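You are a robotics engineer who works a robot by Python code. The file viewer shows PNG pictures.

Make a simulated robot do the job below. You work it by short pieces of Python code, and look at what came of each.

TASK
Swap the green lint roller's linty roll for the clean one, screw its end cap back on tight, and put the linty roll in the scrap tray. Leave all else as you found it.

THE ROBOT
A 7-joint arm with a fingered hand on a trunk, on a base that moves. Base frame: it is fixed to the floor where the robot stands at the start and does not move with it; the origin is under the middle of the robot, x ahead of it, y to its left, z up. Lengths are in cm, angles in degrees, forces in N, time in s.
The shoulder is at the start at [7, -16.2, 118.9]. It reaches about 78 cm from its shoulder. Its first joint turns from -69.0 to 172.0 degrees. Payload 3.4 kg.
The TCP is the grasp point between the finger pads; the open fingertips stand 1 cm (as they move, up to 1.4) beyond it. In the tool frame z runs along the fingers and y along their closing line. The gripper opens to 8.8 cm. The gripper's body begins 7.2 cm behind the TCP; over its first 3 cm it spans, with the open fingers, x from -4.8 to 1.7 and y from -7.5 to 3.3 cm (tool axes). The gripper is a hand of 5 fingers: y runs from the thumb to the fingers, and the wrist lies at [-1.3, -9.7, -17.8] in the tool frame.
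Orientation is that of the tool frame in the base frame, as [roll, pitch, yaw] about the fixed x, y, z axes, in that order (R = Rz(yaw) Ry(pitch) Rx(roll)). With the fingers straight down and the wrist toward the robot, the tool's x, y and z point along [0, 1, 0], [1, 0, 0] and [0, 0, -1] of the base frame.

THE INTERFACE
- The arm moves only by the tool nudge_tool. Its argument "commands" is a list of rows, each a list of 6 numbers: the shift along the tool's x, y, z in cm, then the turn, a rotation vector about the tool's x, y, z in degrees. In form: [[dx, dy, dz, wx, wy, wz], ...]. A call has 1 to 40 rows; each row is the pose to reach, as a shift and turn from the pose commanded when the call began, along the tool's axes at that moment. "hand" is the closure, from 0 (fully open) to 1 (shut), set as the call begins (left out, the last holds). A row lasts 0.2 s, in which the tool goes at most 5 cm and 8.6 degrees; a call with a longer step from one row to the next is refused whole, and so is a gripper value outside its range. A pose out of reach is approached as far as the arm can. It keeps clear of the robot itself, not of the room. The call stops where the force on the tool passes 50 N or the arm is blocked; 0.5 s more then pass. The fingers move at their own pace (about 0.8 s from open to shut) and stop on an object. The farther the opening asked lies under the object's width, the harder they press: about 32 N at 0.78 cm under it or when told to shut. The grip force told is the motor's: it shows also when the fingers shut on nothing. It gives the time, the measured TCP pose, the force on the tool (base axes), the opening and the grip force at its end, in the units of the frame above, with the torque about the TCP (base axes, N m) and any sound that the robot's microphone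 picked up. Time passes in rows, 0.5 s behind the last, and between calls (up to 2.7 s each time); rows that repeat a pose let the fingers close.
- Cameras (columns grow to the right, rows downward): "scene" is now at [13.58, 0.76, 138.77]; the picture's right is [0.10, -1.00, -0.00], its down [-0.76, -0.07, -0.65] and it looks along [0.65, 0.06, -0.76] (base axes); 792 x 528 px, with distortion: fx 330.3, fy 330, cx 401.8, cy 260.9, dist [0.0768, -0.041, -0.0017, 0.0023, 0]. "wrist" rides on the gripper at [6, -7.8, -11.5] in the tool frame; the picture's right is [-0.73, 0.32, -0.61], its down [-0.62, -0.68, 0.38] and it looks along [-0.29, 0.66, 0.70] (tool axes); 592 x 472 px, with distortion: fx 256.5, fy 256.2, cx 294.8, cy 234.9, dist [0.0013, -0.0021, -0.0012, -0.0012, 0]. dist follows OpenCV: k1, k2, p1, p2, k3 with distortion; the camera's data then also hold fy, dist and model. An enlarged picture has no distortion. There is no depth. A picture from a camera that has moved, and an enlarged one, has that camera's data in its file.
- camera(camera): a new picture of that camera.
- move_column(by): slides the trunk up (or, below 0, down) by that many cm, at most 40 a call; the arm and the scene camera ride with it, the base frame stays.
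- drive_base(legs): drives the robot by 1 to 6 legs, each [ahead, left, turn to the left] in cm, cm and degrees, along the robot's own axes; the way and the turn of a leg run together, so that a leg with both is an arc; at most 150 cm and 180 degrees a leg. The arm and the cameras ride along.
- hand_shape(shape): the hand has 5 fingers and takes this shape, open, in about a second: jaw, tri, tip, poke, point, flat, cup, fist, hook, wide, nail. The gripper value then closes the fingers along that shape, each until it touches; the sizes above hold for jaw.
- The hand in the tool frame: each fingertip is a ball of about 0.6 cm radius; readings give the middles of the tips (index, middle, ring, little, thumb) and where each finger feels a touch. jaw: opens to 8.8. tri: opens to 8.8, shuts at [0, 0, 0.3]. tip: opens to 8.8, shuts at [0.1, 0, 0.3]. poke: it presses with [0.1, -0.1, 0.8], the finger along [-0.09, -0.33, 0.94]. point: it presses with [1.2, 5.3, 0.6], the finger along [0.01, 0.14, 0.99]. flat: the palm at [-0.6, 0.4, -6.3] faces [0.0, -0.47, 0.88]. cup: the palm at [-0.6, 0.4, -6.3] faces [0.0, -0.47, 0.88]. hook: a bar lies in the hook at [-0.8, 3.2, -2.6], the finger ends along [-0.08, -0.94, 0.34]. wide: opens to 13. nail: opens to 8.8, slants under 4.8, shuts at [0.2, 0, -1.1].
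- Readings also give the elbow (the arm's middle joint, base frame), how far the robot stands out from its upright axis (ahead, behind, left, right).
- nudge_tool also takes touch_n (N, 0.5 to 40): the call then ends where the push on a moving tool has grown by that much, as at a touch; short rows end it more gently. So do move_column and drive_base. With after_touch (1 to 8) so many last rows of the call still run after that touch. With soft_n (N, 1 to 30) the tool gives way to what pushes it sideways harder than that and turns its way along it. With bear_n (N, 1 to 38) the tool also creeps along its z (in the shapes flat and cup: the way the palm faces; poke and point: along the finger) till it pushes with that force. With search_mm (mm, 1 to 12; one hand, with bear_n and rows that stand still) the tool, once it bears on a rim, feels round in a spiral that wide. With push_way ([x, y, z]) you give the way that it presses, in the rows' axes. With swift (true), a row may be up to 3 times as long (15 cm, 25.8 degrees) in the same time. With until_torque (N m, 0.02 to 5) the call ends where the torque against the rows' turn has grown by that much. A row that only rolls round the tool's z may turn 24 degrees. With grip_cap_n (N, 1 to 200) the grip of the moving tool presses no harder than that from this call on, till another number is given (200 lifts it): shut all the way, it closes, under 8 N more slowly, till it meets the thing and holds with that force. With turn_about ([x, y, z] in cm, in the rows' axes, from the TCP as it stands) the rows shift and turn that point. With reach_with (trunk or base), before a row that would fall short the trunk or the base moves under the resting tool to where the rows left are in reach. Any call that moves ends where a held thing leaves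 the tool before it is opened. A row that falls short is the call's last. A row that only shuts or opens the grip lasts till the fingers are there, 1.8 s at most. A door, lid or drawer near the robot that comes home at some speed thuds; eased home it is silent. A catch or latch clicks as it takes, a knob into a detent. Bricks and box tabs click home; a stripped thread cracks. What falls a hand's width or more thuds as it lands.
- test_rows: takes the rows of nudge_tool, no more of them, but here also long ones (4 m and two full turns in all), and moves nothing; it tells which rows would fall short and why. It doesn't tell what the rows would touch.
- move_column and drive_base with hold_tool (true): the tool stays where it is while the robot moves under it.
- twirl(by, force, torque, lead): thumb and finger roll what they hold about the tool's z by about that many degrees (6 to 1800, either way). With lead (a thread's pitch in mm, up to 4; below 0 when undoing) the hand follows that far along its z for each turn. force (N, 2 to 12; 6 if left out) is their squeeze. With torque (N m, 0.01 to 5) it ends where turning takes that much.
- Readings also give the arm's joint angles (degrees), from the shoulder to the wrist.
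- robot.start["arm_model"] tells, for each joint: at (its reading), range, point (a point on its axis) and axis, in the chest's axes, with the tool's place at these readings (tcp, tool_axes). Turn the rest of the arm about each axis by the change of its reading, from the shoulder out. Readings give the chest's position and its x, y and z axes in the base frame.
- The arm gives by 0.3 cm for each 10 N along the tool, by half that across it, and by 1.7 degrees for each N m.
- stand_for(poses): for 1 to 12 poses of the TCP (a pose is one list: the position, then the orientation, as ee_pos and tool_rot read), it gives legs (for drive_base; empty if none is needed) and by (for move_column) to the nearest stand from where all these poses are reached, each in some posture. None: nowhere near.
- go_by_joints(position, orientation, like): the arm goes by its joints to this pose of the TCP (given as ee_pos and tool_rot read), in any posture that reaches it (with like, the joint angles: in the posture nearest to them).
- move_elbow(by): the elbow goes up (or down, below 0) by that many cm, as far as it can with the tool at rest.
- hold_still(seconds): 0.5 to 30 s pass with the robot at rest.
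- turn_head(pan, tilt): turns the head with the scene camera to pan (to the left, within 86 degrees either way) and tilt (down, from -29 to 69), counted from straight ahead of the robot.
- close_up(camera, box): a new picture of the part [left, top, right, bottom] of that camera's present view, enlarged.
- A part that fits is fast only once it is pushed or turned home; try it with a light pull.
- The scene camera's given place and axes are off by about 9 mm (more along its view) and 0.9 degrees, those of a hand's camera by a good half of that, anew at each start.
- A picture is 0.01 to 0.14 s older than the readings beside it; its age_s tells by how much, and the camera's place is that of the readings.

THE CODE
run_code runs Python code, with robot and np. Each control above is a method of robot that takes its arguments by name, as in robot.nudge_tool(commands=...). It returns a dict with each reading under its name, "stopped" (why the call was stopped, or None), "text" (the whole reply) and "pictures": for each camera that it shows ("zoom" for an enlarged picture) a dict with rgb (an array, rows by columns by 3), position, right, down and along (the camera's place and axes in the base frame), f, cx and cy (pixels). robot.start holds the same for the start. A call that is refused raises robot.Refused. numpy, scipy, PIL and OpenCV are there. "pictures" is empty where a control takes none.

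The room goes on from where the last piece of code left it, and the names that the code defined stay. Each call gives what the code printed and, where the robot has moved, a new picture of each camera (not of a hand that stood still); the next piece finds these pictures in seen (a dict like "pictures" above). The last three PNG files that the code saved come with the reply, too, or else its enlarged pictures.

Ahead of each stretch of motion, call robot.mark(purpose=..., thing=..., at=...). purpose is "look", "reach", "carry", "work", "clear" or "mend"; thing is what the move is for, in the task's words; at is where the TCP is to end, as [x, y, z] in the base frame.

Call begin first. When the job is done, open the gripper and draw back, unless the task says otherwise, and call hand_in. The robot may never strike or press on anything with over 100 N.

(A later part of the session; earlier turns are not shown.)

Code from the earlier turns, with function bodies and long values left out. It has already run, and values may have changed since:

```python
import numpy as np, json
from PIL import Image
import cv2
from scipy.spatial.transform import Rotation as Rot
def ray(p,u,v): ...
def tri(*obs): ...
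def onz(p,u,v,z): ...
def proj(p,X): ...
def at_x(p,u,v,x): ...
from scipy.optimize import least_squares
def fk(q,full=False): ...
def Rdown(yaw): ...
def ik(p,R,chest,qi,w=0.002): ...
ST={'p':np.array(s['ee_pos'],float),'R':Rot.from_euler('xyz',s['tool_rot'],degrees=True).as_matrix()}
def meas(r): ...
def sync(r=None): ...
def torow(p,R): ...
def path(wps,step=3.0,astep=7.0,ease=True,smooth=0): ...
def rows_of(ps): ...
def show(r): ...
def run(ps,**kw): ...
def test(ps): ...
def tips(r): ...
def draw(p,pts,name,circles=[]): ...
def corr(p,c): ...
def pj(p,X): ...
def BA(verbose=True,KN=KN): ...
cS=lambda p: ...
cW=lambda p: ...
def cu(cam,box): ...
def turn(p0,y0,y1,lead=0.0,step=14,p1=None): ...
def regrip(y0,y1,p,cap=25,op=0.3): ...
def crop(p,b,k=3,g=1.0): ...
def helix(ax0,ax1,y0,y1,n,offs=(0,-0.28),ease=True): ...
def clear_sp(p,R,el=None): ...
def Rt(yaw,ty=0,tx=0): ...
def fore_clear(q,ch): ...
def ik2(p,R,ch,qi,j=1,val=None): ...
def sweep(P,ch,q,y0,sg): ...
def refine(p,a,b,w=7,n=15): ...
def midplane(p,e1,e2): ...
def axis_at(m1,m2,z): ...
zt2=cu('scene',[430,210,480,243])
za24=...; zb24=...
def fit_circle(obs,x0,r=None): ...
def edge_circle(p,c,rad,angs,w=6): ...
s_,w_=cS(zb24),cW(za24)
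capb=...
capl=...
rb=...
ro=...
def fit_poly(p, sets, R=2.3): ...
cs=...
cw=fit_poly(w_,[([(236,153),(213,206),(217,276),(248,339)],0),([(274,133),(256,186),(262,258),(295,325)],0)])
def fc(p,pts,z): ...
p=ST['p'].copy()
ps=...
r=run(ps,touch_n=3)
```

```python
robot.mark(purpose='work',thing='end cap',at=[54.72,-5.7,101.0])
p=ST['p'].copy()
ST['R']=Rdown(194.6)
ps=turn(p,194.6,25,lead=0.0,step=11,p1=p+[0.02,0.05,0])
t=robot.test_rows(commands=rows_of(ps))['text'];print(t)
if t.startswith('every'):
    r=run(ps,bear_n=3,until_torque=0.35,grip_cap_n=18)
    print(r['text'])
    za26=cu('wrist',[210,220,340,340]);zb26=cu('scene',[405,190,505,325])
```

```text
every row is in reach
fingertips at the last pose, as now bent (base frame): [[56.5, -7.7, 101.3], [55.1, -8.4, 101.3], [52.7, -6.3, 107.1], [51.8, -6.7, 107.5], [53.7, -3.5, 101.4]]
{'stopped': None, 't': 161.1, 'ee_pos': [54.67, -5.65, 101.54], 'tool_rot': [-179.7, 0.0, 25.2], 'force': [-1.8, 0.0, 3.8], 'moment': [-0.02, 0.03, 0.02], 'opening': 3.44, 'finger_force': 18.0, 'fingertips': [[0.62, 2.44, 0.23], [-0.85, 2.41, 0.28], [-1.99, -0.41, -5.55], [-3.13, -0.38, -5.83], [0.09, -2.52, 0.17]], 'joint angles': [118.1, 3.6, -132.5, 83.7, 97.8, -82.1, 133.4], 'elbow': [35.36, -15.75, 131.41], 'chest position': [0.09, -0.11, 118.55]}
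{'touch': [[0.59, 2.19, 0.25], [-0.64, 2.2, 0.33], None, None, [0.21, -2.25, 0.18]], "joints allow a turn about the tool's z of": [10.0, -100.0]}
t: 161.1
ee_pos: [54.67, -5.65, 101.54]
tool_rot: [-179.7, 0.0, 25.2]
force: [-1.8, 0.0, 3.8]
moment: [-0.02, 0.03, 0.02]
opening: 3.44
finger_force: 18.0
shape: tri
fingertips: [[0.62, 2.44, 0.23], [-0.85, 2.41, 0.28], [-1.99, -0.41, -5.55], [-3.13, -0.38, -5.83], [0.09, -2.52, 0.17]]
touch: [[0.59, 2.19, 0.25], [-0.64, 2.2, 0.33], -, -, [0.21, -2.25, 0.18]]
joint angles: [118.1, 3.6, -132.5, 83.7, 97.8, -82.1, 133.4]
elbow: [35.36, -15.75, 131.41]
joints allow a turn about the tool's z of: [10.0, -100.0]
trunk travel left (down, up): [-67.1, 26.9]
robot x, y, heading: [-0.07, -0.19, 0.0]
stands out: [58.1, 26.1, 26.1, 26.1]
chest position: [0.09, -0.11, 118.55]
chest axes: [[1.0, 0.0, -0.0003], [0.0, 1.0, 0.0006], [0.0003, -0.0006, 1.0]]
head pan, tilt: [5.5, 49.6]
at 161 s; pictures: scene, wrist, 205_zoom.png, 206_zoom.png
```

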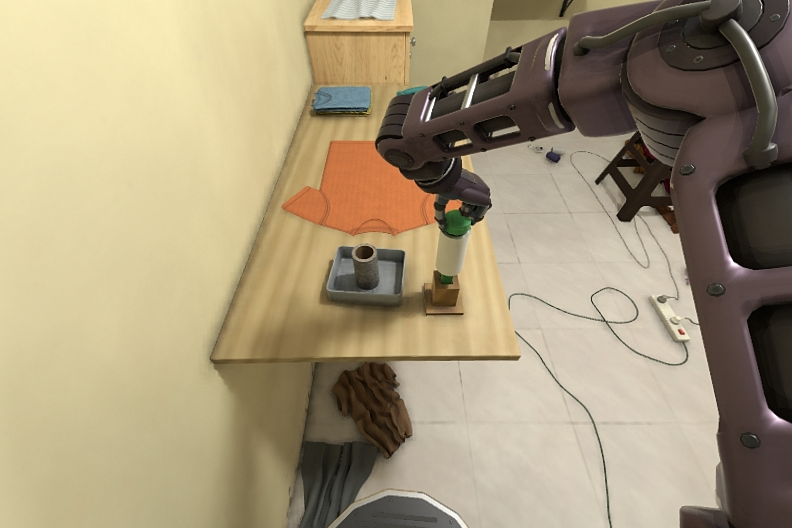

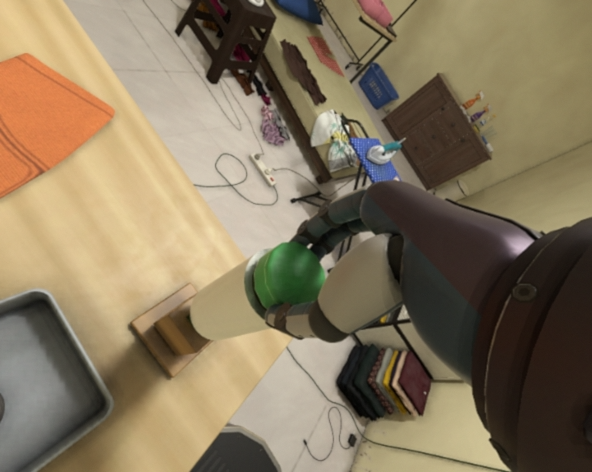

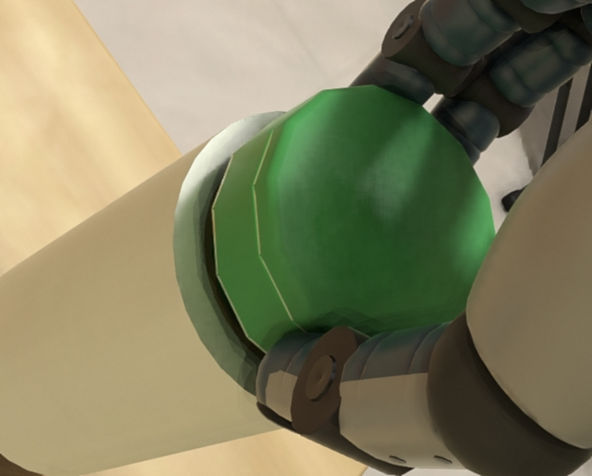

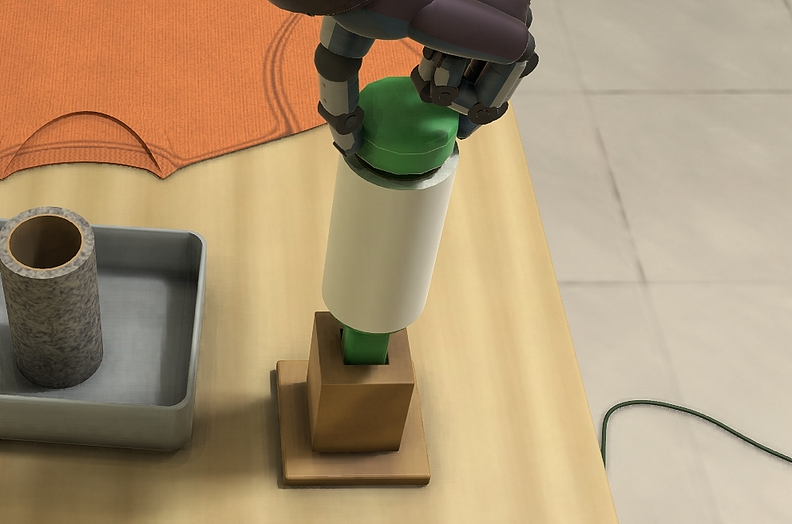

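```python
SC=170;CXY=np.array([54.64,-5.66])
def stroke(z,y0=None,y1=25,cap=18,tq=0.3,step=12):
    global SC
    yc=np.degrees(np.arctan2(ST['R'][1,0],ST['R'][0,0]))%360
    ST['R']=Rdown(yc)
    ps=[(ST['p'],ST['R'])]+turn(ST['p'],yc,195,step=17,p1=np.r_[CXY,z])
    r=run(ps,hand=0.26)
    if r['stopped']: return r
    r=run([(ST['p'],ST['R'])],hand=1.0,grip_cap_n=cap)
    if r['stopped']: return r
    ps=turn(ST['p'],195,y1,lead=0.18,step=step)
    r=run(ps,until_torque=tq)
    SC+=195-(r['tool_rot'][2]%360);print('turned',SC)
    return r
r=stroke(101.45)
if not r['stopped']: r=stroke(101.38)
za27=cu('wrist',[210,220,340,340]);zb27=cu('scene',[405,190,505,325])
Image.fromarray(np.hstack([crop(zb26,[300,50,480,380],3,.8),crop(zb27,[300,50,480,380],3,.8)])).save('a.png')
Image.fromarray(np.hstack([crop(za26,[100,50,450,450],2,.7),crop(za27,[100,50,450,450],2,.7)])).save('b.png')
```

```text
{'stopped': None, 't': 165.7, 'ee_pos': [54.58, -5.78, 101.25], 'tool_rot': [179.9, -0.3, -165.1], 'force': [1.3, 0.4, -1.3], 'moment': [0.01, -0.01, -0.02], 'opening': 6.57, 'finger_force': 0.0, 'fingertips': [[0.6, 3.91, 0.52], [-0.77, 3.75, 0.27], [-2.11, -0.6, -4.59], [-2.98, -0.66, -5.18], [0.04, -3.9, 0.26]], 'joint angles': [95.5, 27.2, -98.3, 64.0, 132.5, -75.0, -74.3], 'elbow': [35.53, -27.66, 119.99], 'chest position': [0.06, -0.15, 117.88]}
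{"joints allow a turn about the tool's z of": [60.0, -10.0]}
{'stopped': None, 't': 167.6, 'ee_pos': [54.7, -5.76, 101.23], 'tool_rot': [-179.9, -0.1, -165.2], 'force': [-1.0, 0.8, -0.1], 'moment': [0.02, 0.0, -0.04], 'opening': 3.56, 'finger_force': 11.9, 'fingertips': [[0.69, 2.54, 0.41], [-0.87, 2.47, 0.26], [-2.09, -0.66, -5.04], [-3.03, -0.63, -5.54], [0.03, -2.55, 0.33]], 'joint angles': [95.5, 27.2, -98.3, 64.1, 132.3, -74.9, -74.2], 'elbow': [35.53, -27.66, 119.99], 'chest position': [0.08, -0.13, 117.88]}
{'mean force': [-0.08, -0.1, -0.11], 'touch': [[0.63, 2.06, 0.38], [-0.72, 2.0, 0.23], None, None, [-0.08, -2.21, 0.28]], "joints allow a turn about the tool's z of": [60.0, -10.0]}
{'stopped': None, 't': 171.2, 'ee_pos': [54.8, -5.79, 101.18], 'tool_rot': [-179.7, 0.1, 24.9], 'force': [-0.6, 0.0, 0.0], 'moment': [0.01, -0.04, 0.03], 'opening': 3.65, 'finger_force': 12.7, 'fingertips': [[0.65, 2.41, 0.28], [-0.66, 2.27, 0.29], [-2.16, -0.39, -5.55], [-3.09, -0.45, -6.02], [-0.08, -2.6, 0.27]], 'joint angles': [120.0, 2.2, -135.2, 83.6, 100.8, -79.9, 132.8], 'elbow': [34.68, -15.17, 131.71], 'chest position': [0.11, -0.17, 117.86]}
{'touch': [[0.6, 2.1, 0.25], [-0.61, 2.0, 0.36], None, None, [-0.07, -2.25, 0.26]], "joints allow a turn about the tool's z of": [10.0, -90.0]}
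turned 340.1
{'stopped': None, 't': 175.1, 'ee_pos': [54.72, -5.76, 101.2], 'tool_rot': [179.7, 0.0, -165.1], 'force': [0.6, 0.8, -0.4], 'moment': [0.02, -0.02, -0.03], 'opening': 6.63, 'finger_force': 0.1, 'fingertips': [[0.84, 3.84, 0.32], [-0.72, 3.9, 0.32], [-2.1, -0.63, -4.59], [-2.94, -0.68, -5.19], [-0.03, -4.0, 0.34]], 'joint angles': [93.8, 27.7, -95.1, 64.5, 129.8, -75.8, -73.4], 'elbow': [35.79, -28.03, 119.56], 'chest position': [0.14, -0.19, 117.97]}
{"joints allow a turn about the tool's z of": [180.0, -10.0]}
{'stopped': None, 't': 176.8, 'ee_pos': [54.75, -5.75, 101.16], 'tool_rot': [179.8, 0.0, -165.1], 'force': [-1.4, 0.9, 0.3], 'moment': [0.12, -0.01, 0.02], 'opening': 3.61, 'finger_force': 15.1, 'fingertips': [[0.78, 2.32, 0.28], [-0.78, 2.21, 0.28], [-2.08, -0.58, -4.92], [-2.99, -0.72, -5.42], [0.11, -2.6, 0.18]], 'joint angles': [93.8, 27.7, -95.1, 64.5, 129.8, -75.7, -73.3], 'elbow': [35.79, -28.03, 119.56], 'chest position': [0.16, -0.18, 117.97]}
{'mean force': [0.1, 0.2, 0.17], 'touch': [[0.58, 2.0, 0.3], [-0.72, 1.86, 0.35], None, None, [-0.06, -2.43, -0.07]], "joints allow a turn about the tool's z of": [180.0, -10.0]}
{'stopped': None, 't': 180.5, 'ee_pos': [54.86, -5.77, 101.12], 'tool_rot': [180.0, 0.1, 25.0], 'force': [0.8, -0.8, -0.3], 'moment': [-0.1, -0.06, 0.05], 'opening': 3.4, 'finger_force': 17.9, 'fingertips': [[0.89, 2.25, 0.31], [-0.67, 2.29, 0.27], [-2.05, -0.33, -5.49], [-3.13, -0.43, -5.95], [0.11, -2.6, 0.18]], 'joint angles': [119.2, 2.8, -133.8, 83.6, 99.3, -81.4, 133.1], 'elbow': [34.68, -15.63, 131.02], 'chest position': [0.18, -0.07, 117.8]}
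{'touch': [[0.61, 1.93, 0.36], [-0.67, 1.92, 0.32], None, None, [0.0, -2.43, -0.03]], "joints allow a turn about the tool's z of": [10.0, -100.0]}
turned 510.1
at 181 s; pictures: scene, wrist, a.png, b.png
```

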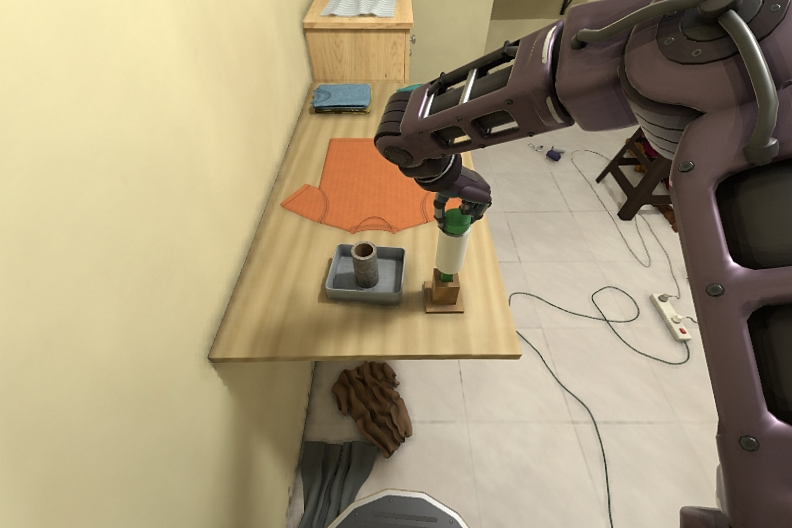

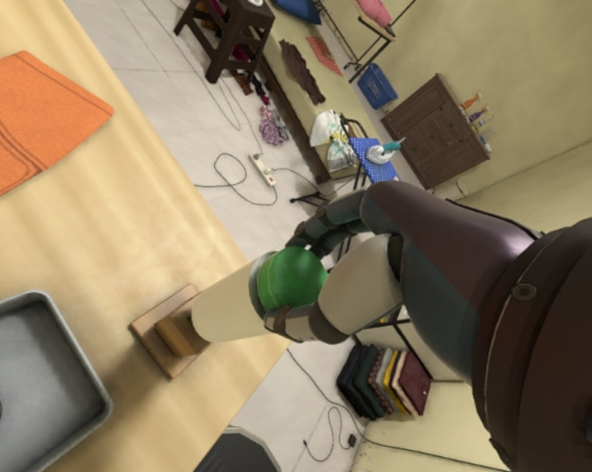

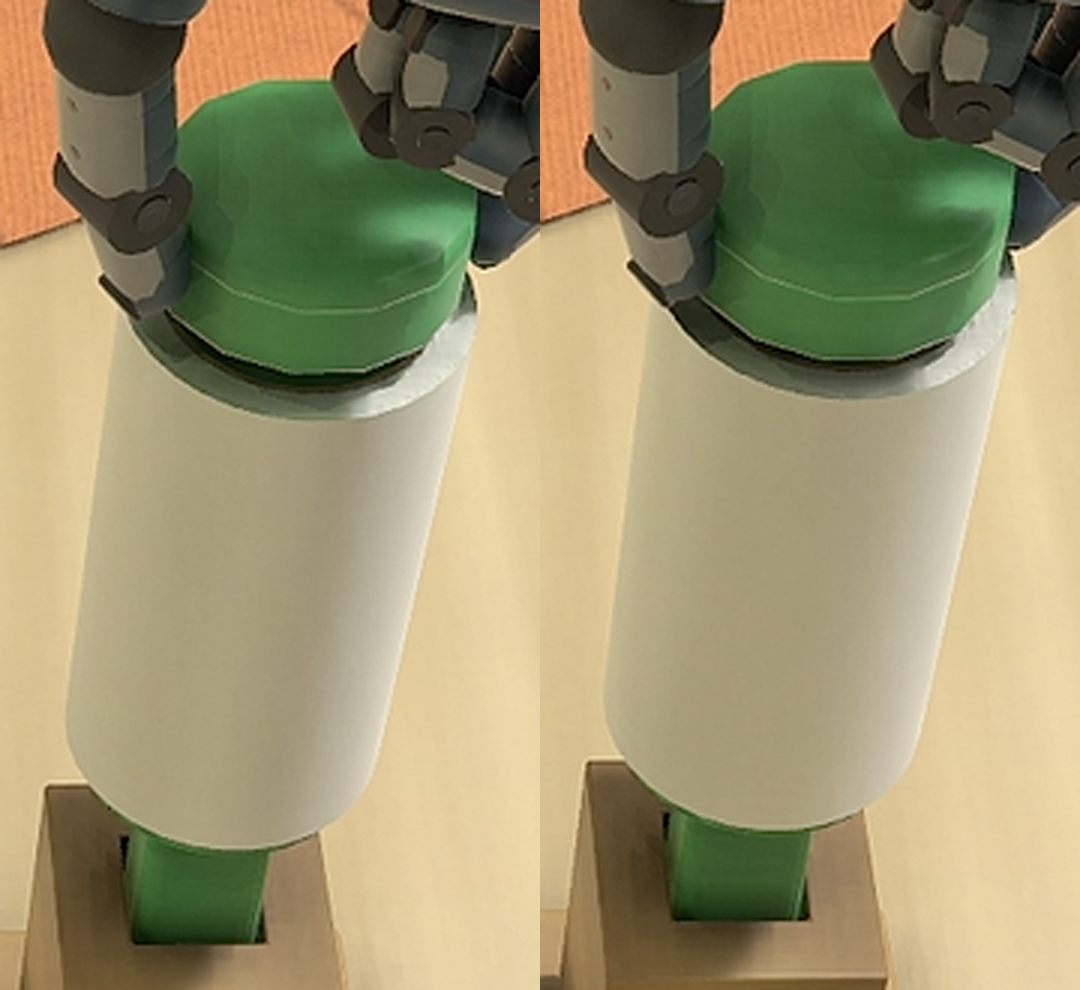

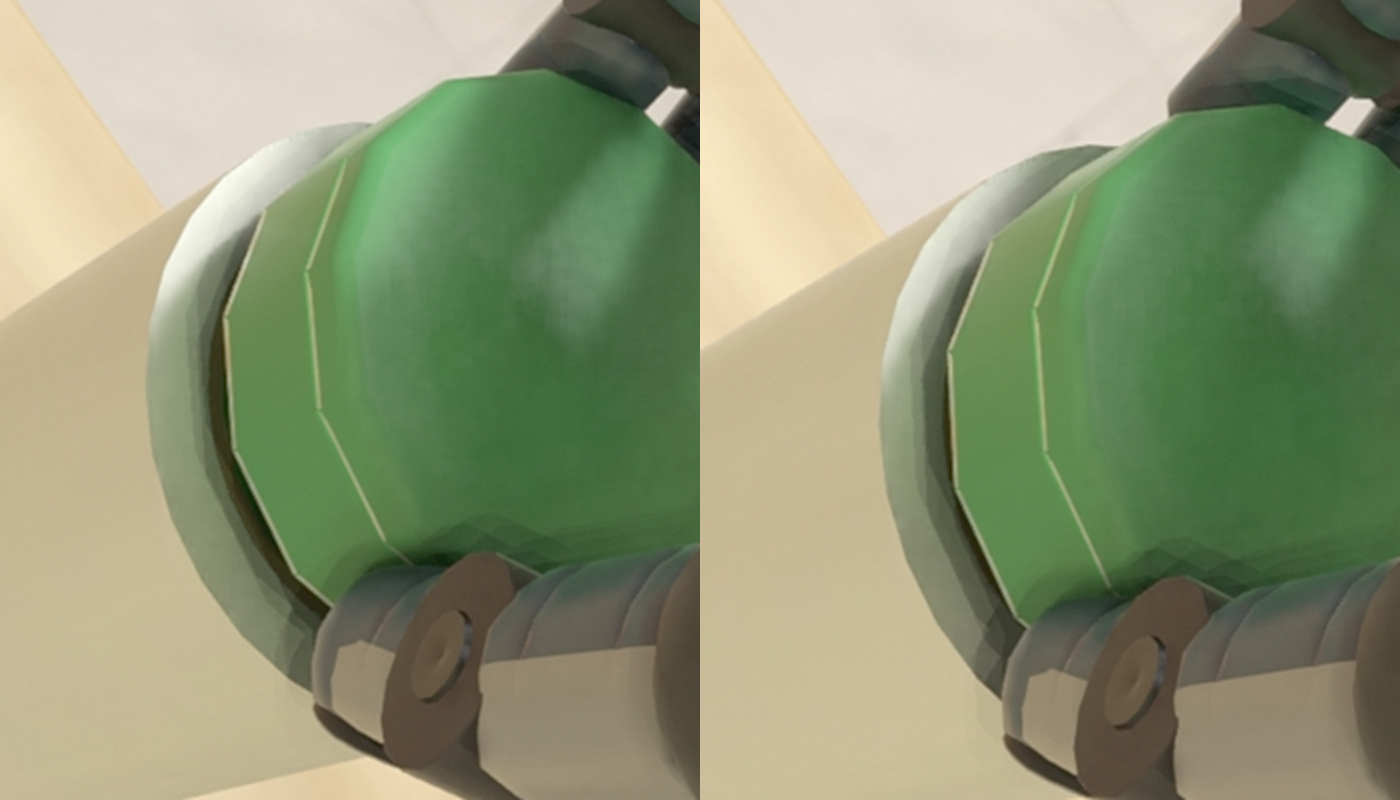

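```python
for k in range(3):
    r=stroke(101.38,cap=20,tq=0.25)
    if r['stopped']: break
print(r['text'])
za28=cu('wrist',[210,220,340,340]);zb28=cu('scene',[405,190,505,325])
Image.fromarray(np.hstack([crop(zb27,[300,50,480,380],3,.8),crop(zb28,[300,50,480,380],3,.8)])).save('a.png')
Image.fromarray(np.hstack([crop(za27,[100,50,450,450],2,.7),crop(za28,[100,50,450,450],2,.7)])).save('b.png')
```

```text
{'stopped': None, 't': 184.2, 'ee_pos': [54.7, -5.79, 101.17], 'tool_rot': [179.6, -0.3, -164.9], 'force': [0.0, 0.2, -0.5], 'moment': [0.02, 0.0, 0.03], 'opening': 6.55, 'finger_force': 0.0, 'fingertips': [[0.7, 3.88, 0.41], [-0.76, 3.74, 0.28], [-2.01, -0.59, -4.71], [-3.03, -0.66, -5.24], [0.0, -3.82, 0.32]], 'joint angles': [94.2, 27.4, -95.5, 63.8, 130.8, -76.3, -73.8], 'elbow': [35.9, -27.89, 119.64], 'chest position': [0.08, -0.11, 117.52]}
{"joints allow a turn about the tool's z of": [180.0, -10.0]}
{'stopped': None, 't': 185.7, 'ee_pos': [54.77, -5.76, 101.36], 'tool_rot': [180.0, 0.1, -164.9], 'force': [-0.9, 0.2, -0.4], 'moment': [0.05, 0.0, 0.0], 'opening': 3.81, 'finger_force': 15.3, 'fingertips': [[0.75, 2.49, 0.46], [-0.72, 2.45, 0.33], [-2.01, -0.59, -4.71], [-3.03, -0.66, -5.24], [0.02, -2.67, 0.27]], 'joint angles': [94.4, 27.4, -95.7, 64.0, 130.3, -76.1, -73.7], 'elbow': [35.8, -27.52, 119.43], 'chest position': [0.07, -0.11, 117.52]}
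{'mean force': [0.0, -0.05, 0.06], 'touch': [[0.71, 1.95, 0.28], [-0.54, 2.1, 0.27], None, None, [-0.05, -2.26, -0.02]], "joints allow a turn about the tool's z of": [180.0, -10.0]}
{'stopped': None, 't': 189.4, 'ee_pos': [54.83, -5.76, 101.15], 'tool_rot': [-179.9, 0.4, 25.1], 'force': [0.4, 0.4, 0.6], 'moment': [-0.08, -0.02, 0.02], 'opening': 3.33, 'finger_force': 20.0, 'fingertips': [[0.83, 2.4, 0.3], [-0.83, 2.26, 0.27], [-2.04, -0.38, -5.5], [-3.06, -0.5, -5.93], [-0.04, -2.48, 0.2]], 'joint angles': [119.2, 2.6, -134.2, 83.4, 99.6, -80.9, 132.9], 'elbow': [34.98, -15.39, 131.46], 'chest position': [0.04, -0.03, 118.01]}
{'touch': [[0.64, 2.07, 0.32], [-0.6, 2.18, 0.28], None, None, [0.11, -2.16, -0.05]], "joints allow a turn about the tool's z of": [10.0, -100.0]}
turned 680.0
{'stopped': None, 't': 192.8, 'ee_pos': [54.78, -5.86, 101.14], 'tool_rot': [179.3, 0.0, -164.8], 'force': [0.0, 1.4, -0.2], 'moment': [-0.01, 0.01, 0.02], 'opening': 6.72, 'finger_force': 0.1, 'fingertips': [[0.79, 3.8, 0.43], [-0.68, 3.92, 0.27], [-2.14, -0.63, -4.74], [-2.96, -0.72, -5.17], [-0.03, -3.89, 0.33]], 'joint angles': [93.6, 27.6, -95.1, 64.1, 130.1, -75.8, -73.9], 'elbow': [35.74, -28.19, 119.57], 'chest position': [0.13, -0.11, 118.13]}
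{"joints allow a turn about the tool's z of": [60.0, -10.0]}
{'stopped': None, 't': 194.5, 'ee_pos': [54.88, -5.82, 101.08], 'tool_rot': [179.9, -0.1, -164.8], 'force': [0.3, 0.2, -0.6], 'moment': [0.03, -0.01, 0.0], 'opening': 3.62, 'finger_force': 14.2, 'fingertips': [[0.81, 2.42, 0.36], [-0.75, 2.19, 0.25], [-2.01, -0.64, -4.81], [-2.97, -0.74, -5.26], [0.02, -2.75, 0.21]], 'joint angles': [93.6, 27.3, -95.3, 63.7, 129.9, -76.1, -73.9], 'elbow': [35.54, -27.79, 119.62], 'chest position': [0.12, -0.13, 118.12]}
{'mean force': [-0.04, 0.23, 0.17], 'touch': [[0.67, 1.98, 0.24], [-0.58, 1.92, 0.32], None, None, [0.07, -2.32, 0.11]], "joints allow a turn about the tool's z of": [60.0, -10.0]}
{'stopped': None, 't': 198.2, 'ee_pos': [54.78, -5.76, 101.02], 'tool_rot': [179.9, 0.0, 25.2], 'force': [-0.1, -0.2, 0.0], 'moment': [-0.02, 0.03, 0.03], 'opening': 3.34, 'finger_force': 14.0, 'fingertips': [[0.81, 2.29, 0.36], [-0.85, 2.15, 0.25], [-2.12, -0.34, -5.42], [-3.08, -0.47, -5.89], [-0.09, -2.52, 0.2]], 'joint angles': [119.3, 2.6, -134.0, 83.9, 99.2, -81.0, 133.4], 'elbow': [35.05, -15.51, 131.37], 'chest position': [0.1, -0.12, 117.81]}
{'touch': [[0.58, 2.01, 0.38], [-0.57, 1.86, 0.26], None, None, [-0.01, -2.28, 0.03]], "joints allow a turn about the tool's z of": [10.0, -100.0]}
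turned 849.8
{'stopped': None, 't': 201.7, 'ee_pos': [54.7, -5.79, 101.26], 'tool_rot': [179.6, 0.1, -164.7], 'force': [0.4, 0.1, 0.4], 'moment': [0.03, -0.01, -0.04], 'opening': 6.64, 'finger_force': 0.1, 'fingertips': [[0.69, 3.82, 0.23], [-0.77, 3.93, 0.38], [-2.1, -0.57, -4.66], [-3.01, -0.68, -5.22], [-0.01, -4.1, 0.34]], 'joint angles': [93.9, 27.5, -95.6, 64.1, 130.4, -75.8, -74.1], 'elbow': [35.69, -27.7, 119.67], 'chest position': [0.13, -0.19, 117.9]}
{"joints allow a turn about the tool's z of": [60.0, -10.0]}
{'stopped': None, 't': 203.6, 'ee_pos': [54.72, -5.78, 101.23], 'tool_rot': [179.7, 0.0, -165.0], 'force': [0.3, 0.1, -1.1], 'moment': [0.04, -0.02, -0.01], 'opening': 3.6, 'finger_force': 15.2, 'fingertips': [[0.84, 2.3, 0.25], [-0.71, 2.27, 0.28], [-2.07, -0.63, -5.04], [-3.02, -0.69, -5.53], [0.05, -2.7, 0.21]], 'joint angles': [94.0, 27.5, -95.7, 64.2, 130.3, -75.6, -73.8], 'elbow': [35.69, -27.7, 119.67], 'chest position': [0.14, -0.18, 117.9]}
{'mean force': [0.0, 0.04, -0.1], 'touch': [[0.64, 1.98, 0.35], [-0.69, 1.88, 0.25], None, None, [0.01, -2.41, 0.13]], "joints allow a turn about the tool's z of": [60.0, -10.0]}
{'stopped': None, 't': 207.1, 'ee_pos': [54.66, -5.95, 101.04], 'tool_rot': [-179.8, -0.1, 25.2], 'force': [0.5, 0.0, 0.5], 'moment': [-0.05, -0.05, 0.01], 'opening': 3.25, 'finger_force': 20.0, 'fingertips': [[0.84, 2.3, 0.25], [-0.84, 2.2, 0.32], [-2.08, -0.44, -5.49], [-3.07, -0.45, -5.89], [0.05, -2.7, 0.21]], 'joint angles': [119.5, 2.9, -134.1, 84.2, 99.3, -80.7, 133.4], 'elbow': [35.02, -15.69, 131.35], 'chest position': [0.14, -0.08, 117.96]}
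{'touch': [[0.7, 2.04, 0.3], [-0.63, 1.85, 0.26], None, None, [0.08, -2.39, 0.11]], "joints allow a turn about the tool's z of": [10.0, -100.0]}
turned 1019.5999999999999
t: 207.1
ee_pos: [54.66, -5.95, 101.04]
tool_rot: [-179.8, -0.1, 25.2]
force: [0.5, 0.0, 0.5]
moment: [-0.05, -0.05, 0.01]
opening: 3.25
finger_force: 20.0
shape: tri
fingertips: [[0.84, 2.3, 0.25], [-0.84, 2.2, 0.32], [-2.08, -0.44, -5.49], [-3.07, -0.45, -5.89], [0.05, -2.7, 0.21]]
touch: [[0.7, 2.04, 0.3], [-0.63, 1.85, 0.26], -, -, [0.08, -2.39, 0.11]]
joint angles: [119.5, 2.9, -134.1, 84.2, 99.3, -80.7, 133.4]
elbow: [35.02, -15.69, 131.35]
joints allow a turn about the tool's z of: [10.0, -100.0]
trunk travel left (down, up): [-66.5, 27.5]
robot x, y, heading: [-0.07, -0.19, 0.0]
stands out: [58.2, 26.1, 26.1, 26.1]
chest position: [0.14, -0.08, 117.96]
chest axes: [[1.0, -0.0001, -0.0015], [0.0001, 1.0, 0.0008], [0.0015, -0.0008, 1.0]]
head pan, tilt: [5.6, 49.6]
at 207 s; pictures: scene, wrist, a.png, b.png
```

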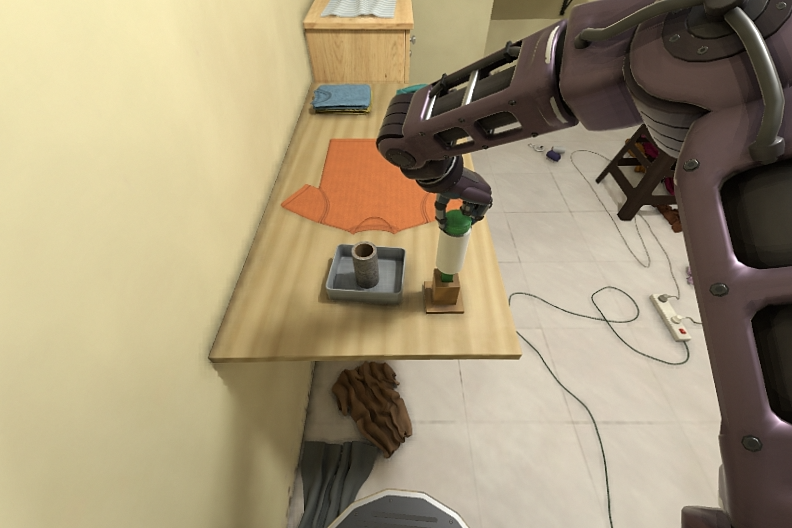

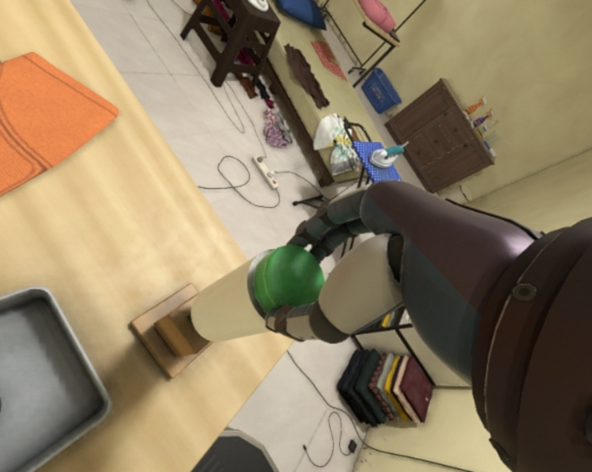

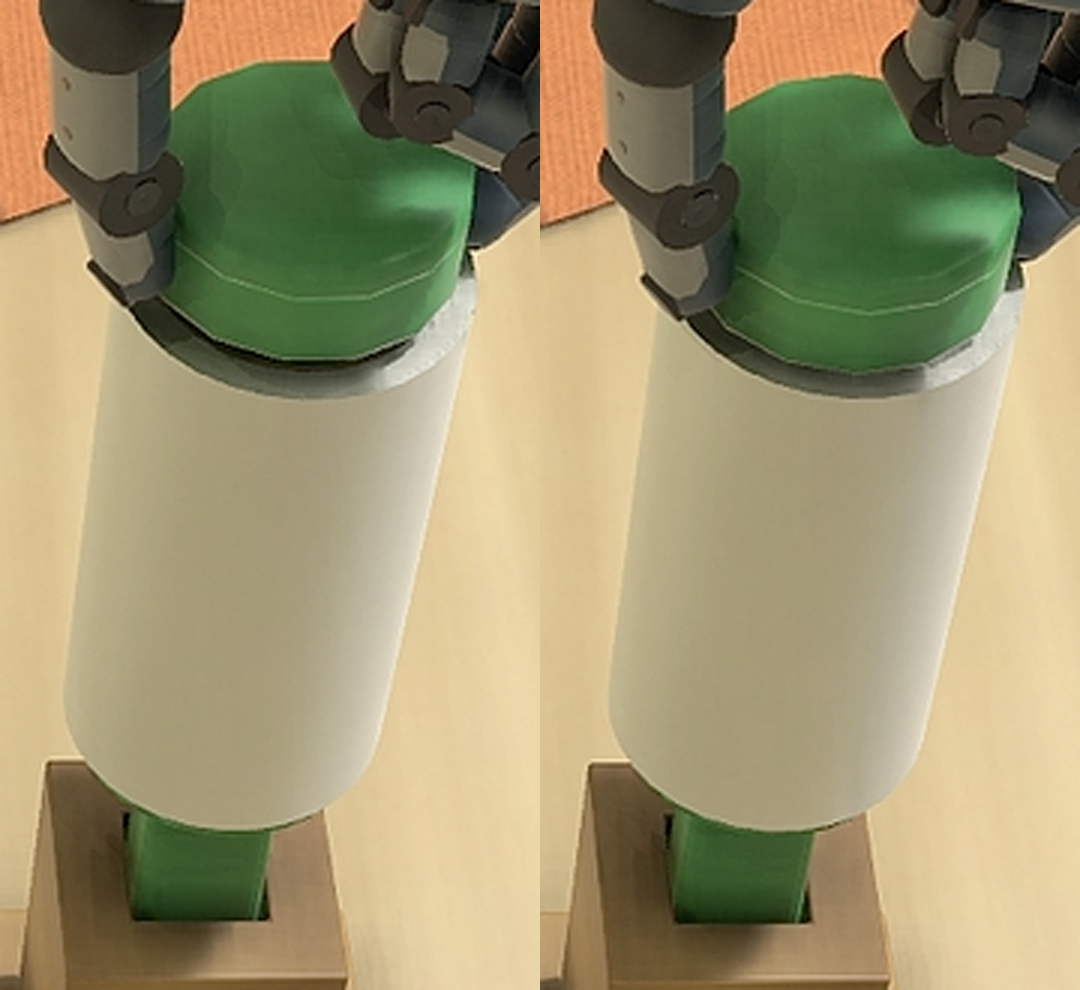

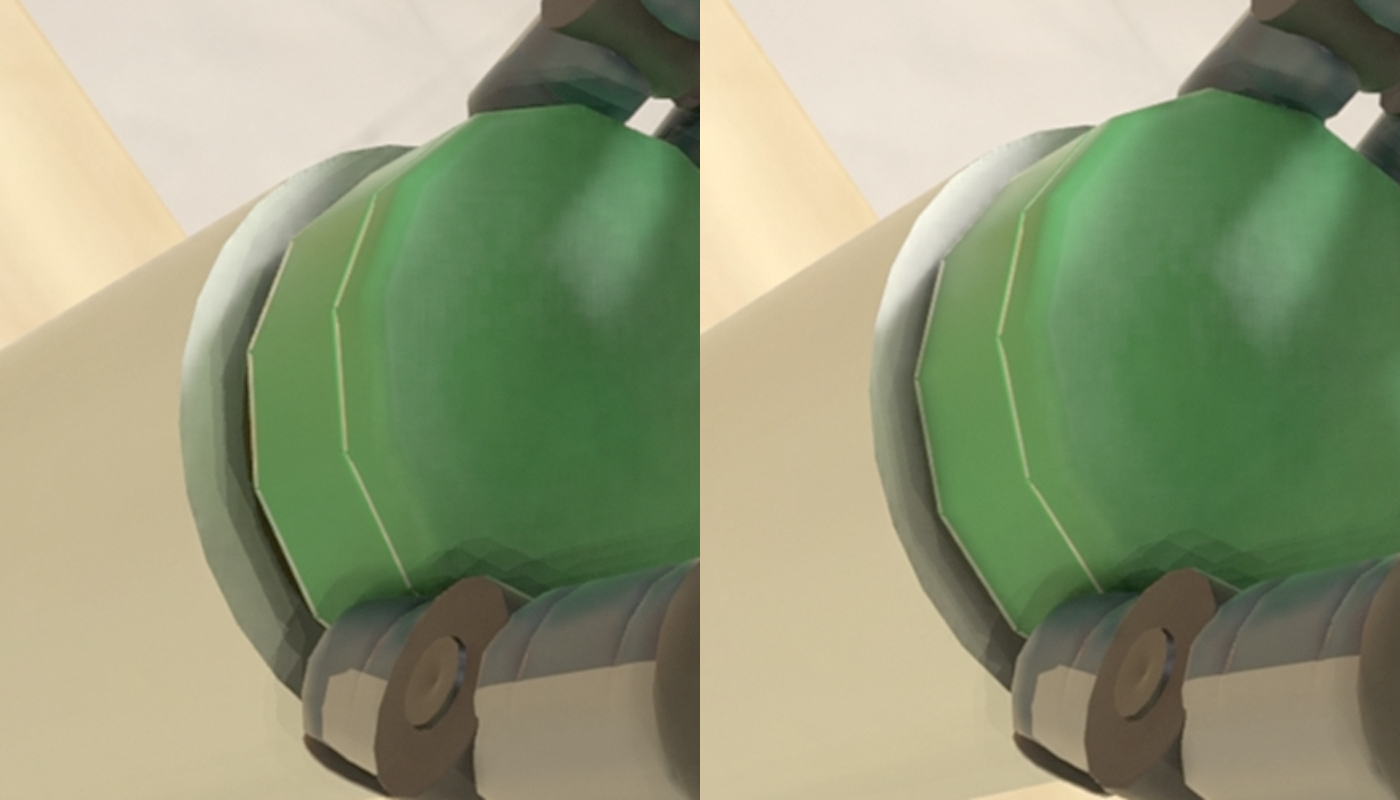

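```python
r=stroke(101.38,cap=25,tq=0.25,step=7)
print(r['text'])
za29=cu('wrist',[210,220,340,340]);zb29=cu('scene',[405,190,505,325])
```

```text
{'stopped': None, 't': 210.8, 'ee_pos': [54.71, -5.92, 101.29], 'tool_rot': [179.7, 0.0, -164.8], 'force': [0.0, 1.1, 0.9], 'moment': [0.0, 0.01, 0.0], 'opening': 6.63, 'finger_force': 0.1, 'fingertips': [[0.68, 3.83, 0.37], [-0.67, 3.91, 0.34], [-2.1, -0.5, -4.75], [-3.05, -0.72, -5.29], [-0.06, -3.97, 0.35]], 'joint angles': [95.2, 27.4, -97.3, 64.0, 132.0, -75.6, -74.4], 'elbow': [35.65, -27.86, 119.73], 'chest position': [0.13, -0.25, 117.55]}
{"joints allow a turn about the tool's z of": [60.0, -10.0]}
{'stopped': None, 't': 213.4, 'ee_pos': [54.74, -5.87, 101.26], 'tool_rot': [179.6, -0.1, -165.0], 'force': [-0.4, 1.3, 0.3], 'moment': [0.1, 0.03, 0.03], 'opening': 3.22, 'finger_force': 24.6, 'fingertips': [[0.84, 2.56, 0.25], [-0.64, 2.38, 0.27], [-2.2, -0.51, -5.26], [-3.01, -0.71, -5.81], [0.06, -2.5, 0.32]], 'joint angles': [95.1, 27.4, -97.2, 64.0, 132.0, -75.5, -74.2], 'elbow': [35.65, -27.86, 119.73], 'chest position': [0.16, -0.23, 117.56]}
{'mean force': [-0.15, 0.3, 0.02], 'touch': [[0.8, 2.23, 0.32], [-0.59, 2.06, 0.34], None, None, [-0.01, -2.22, 0.01]], "joints allow a turn about the tool's z of": [180.0, -10.0]}
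{'stopped': 'stopped in row 12: the torque grew by the amount asked; the commanded pose is now the measured one', 't': 216.5, 'ee_pos': [54.91, -5.76, 101.1], 'tool_rot': [179.1, -0.4, 122.7], 'force': [0.5, 0.9, 0.6], 'moment': [0.09, -0.11, 0.29], 'opening': 3.13, 'finger_force': 25.0, 'fingertips': [[0.78, 2.33, 0.34], [-0.54, 2.45, 0.3], [-2.11, -0.35, -5.5], [-3.15, -0.56, -5.85], [-0.1, -2.52, 0.23]], 'joint angles': [114.3, 34.9, -122.6, 102.8, 79.6, -36.9, 43.5], 'elbow': [32.02, -32.12, 127.62], 'chest position': [0.11, -0.2, 118.07]}
{'touch': [[0.83, 2.04, 0.27], [-0.44, 2.1, 0.28], None, None, [-0.01, -2.32, 0.05]], "joints allow a turn about the tool's z of": [110.0, -80.0], 'stopped in row 12': 'the torque grew by the amount asked; the commanded pose is now the measured one'}
turned 1091.8999999999999
t: 216.5
ee_pos: [54.91, -5.76, 101.1]
tool_rot: [179.1, -0.4, 122.7]
force: [0.5, 0.9, 0.6]
moment: [0.09, -0.11, 0.29]
opening: 3.13
finger_force: 25.0
shape: tri
fingertips: [[0.78, 2.33, 0.34], [-0.54, 2.45, 0.3], [-2.11, -0.35, -5.5], [-3.15, -0.56, -5.85], [-0.1, -2.52, 0.23]]
touch: [[0.83, 2.04, 0.27], [-0.44, 2.1, 0.28], -, -, [-0.01, -2.32, 0.05]]
joint angles: [114.3, 34.9, -122.6, 102.8, 79.6, -36.9, 43.5]
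elbow: [32.02, -32.12, 127.62]
joints allow a turn about the tool's z of: [110.0, -80.0]
trunk travel left (down, up): [-66.5, 27.5]
robot x, y, heading: [-0.07, -0.19, 0.0]
stands out: [59.9, 26.1, 26.1, 39.5]
chest position: [0.11, -0.2, 118.07]
chest axes: [[1.0, -0.0001, -0.001], [0.0001, 1.0, 0.0017], [0.001, -0.0017, 1.0]]
head pan, tilt: [5.5, 49.6]
stopped in row 12: the torque grew by the amount asked; the commanded pose is now the measured one
at 217 s; pictures: scene, wrist, 232_zoom.png, 233_zoom.png
```

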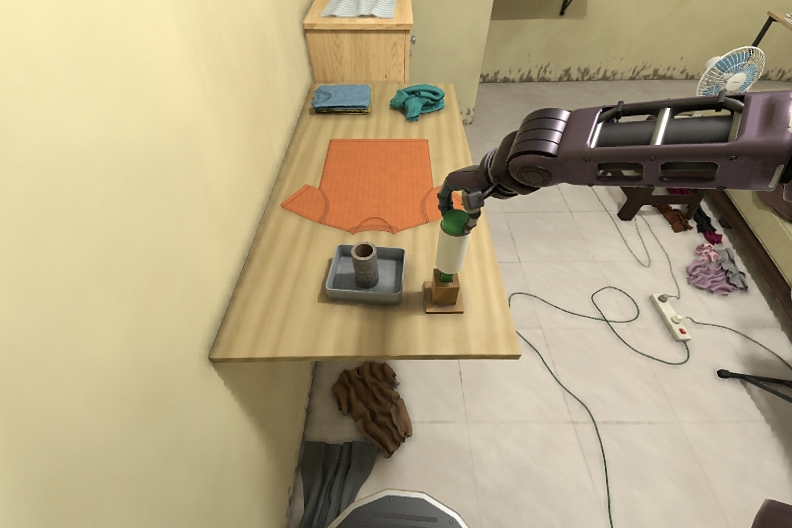

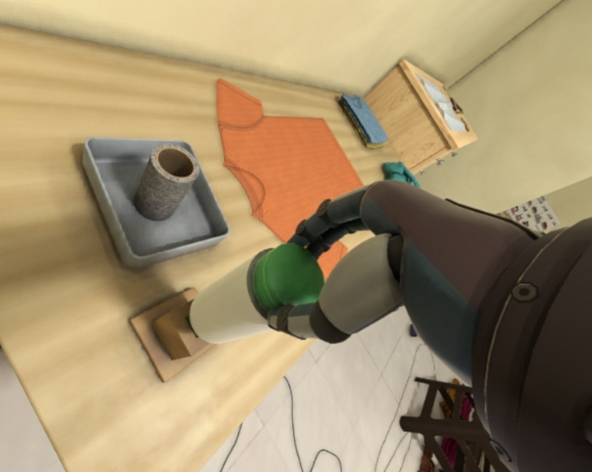

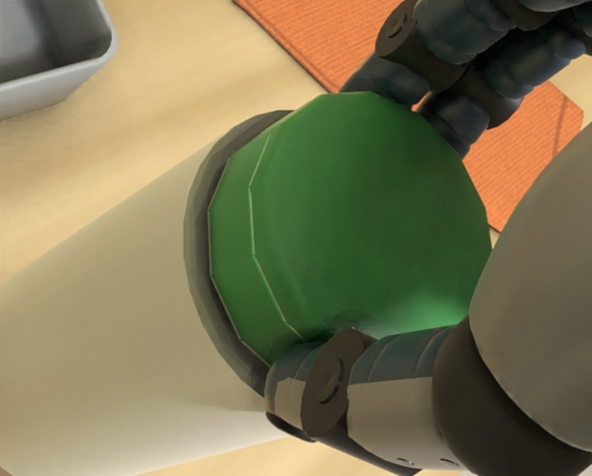

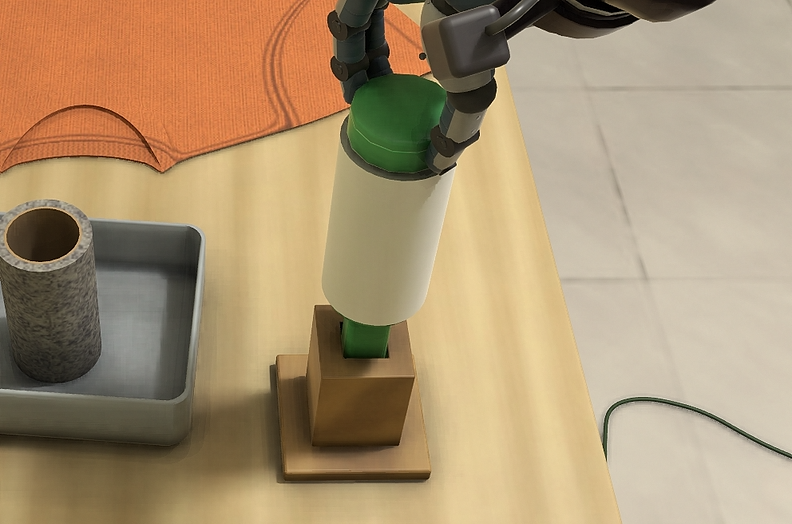

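```python
p=ST['p'].copy();R0=ST['R'].copy()
ps=[(p,Rot.from_euler('z',-a,degrees=True).as_matrix()@R0) for a in np.arange(1.5,15.1,1.5)]
r=run(ps,until_torque=0.2)
print(r['text'])
za30=cu('wrist',[210,220,340,340]);zb30=cu('scene',[405,190,505,325])
Image.fromarray(np.hstack([crop(zb29,[260,50,480,500],2.4,.8),crop(zb30,[260,50,480,500],2.4,.8)])).save('a.png')
Image.fromarray(np.hstack([crop(za29,[150,50,520,450],2,.7),crop(za30,[150,50,520,450],2,.7)])).save('b.png')
```

```text
{'stopped': 'stopped in row 6: the torque grew by the amount asked; the commanded pose is now the measured one', 't': 218.3, 'ee_pos': [54.72, -5.63, 101.24], 'tool_rot': [178.8, -0.5, 116.1], 'force': [0.3, 0.5, 0.1], 'moment': [0.06, -0.13, 0.5], 'opening': 3.18, 'finger_force': 25.3, 'fingertips': [[0.91, 2.3, 0.29], [-0.58, 2.39, 0.33], [-2.11, -0.35, -5.5], [-3.15, -0.56, -5.85], [-0.1, -2.52, 0.23]], 'joint angles': [114.5, 34.2, -122.4, 104.7, 73.0, -40.5, 55.8], 'elbow': [32.32, -31.77, 127.78], 'chest position': [0.11, -0.19, 118.07]}
{'touch': [[0.82, 2.02, 0.23], [-0.6, 2.09, 0.25], None, None, [-0.13, -2.33, -0.12]], "joints allow a turn about the tool's z of": [110.0, -90.0], 'stopped in row 6': 'the torque grew by the amount asked; the commanded pose is now the measured one'}
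t: 218.3
ee_pos: [54.72, -5.63, 101.24]
tool_rot: [178.8, -0.5, 116.1]
force: [0.3, 0.5, 0.1]
moment: [0.06, -0.13, 0.5]
opening: 3.18
finger_force: 25.3
shape: tri
fingertips: [[0.91, 2.3, 0.29], [-0.58, 2.39, 0.33], [-2.11, -0.35, -5.5], [-3.15, -0.56, -5.85], [-0.1, -2.52, 0.23]]
touch: [[0.82, 2.02, 0.23], [-0.6, 2.09, 0.25], -, -, [-0.13, -2.33, -0.12]]
joint angles: [114.5, 34.2, -122.4, 104.7, 73.0, -40.5, 55.8]
elbow: [32.32, -31.77, 127.78]
joints allow a turn about the tool's z of: [110.0, -90.0]
trunk travel left (down, up): [-66.5, 27.5]
robot x, y, heading: [-0.07, -0.19, 0.0]
stands out: [60.1, 26.1, 26.1, 39.1]
chest position: [0.11, -0.19, 118.07]
chest axes: [[1.0, 0.0, -0.0011], [0.0, 1.0, 0.0015], [0.0011, -0.0015, 1.0]]
head pan, tilt: [5.5, 49.6]
stopped in row 6: the torque grew by the amount asked; the commanded pose is now the measured one
at 218 s; pictures: scene, wrist, a.png, b.png
```

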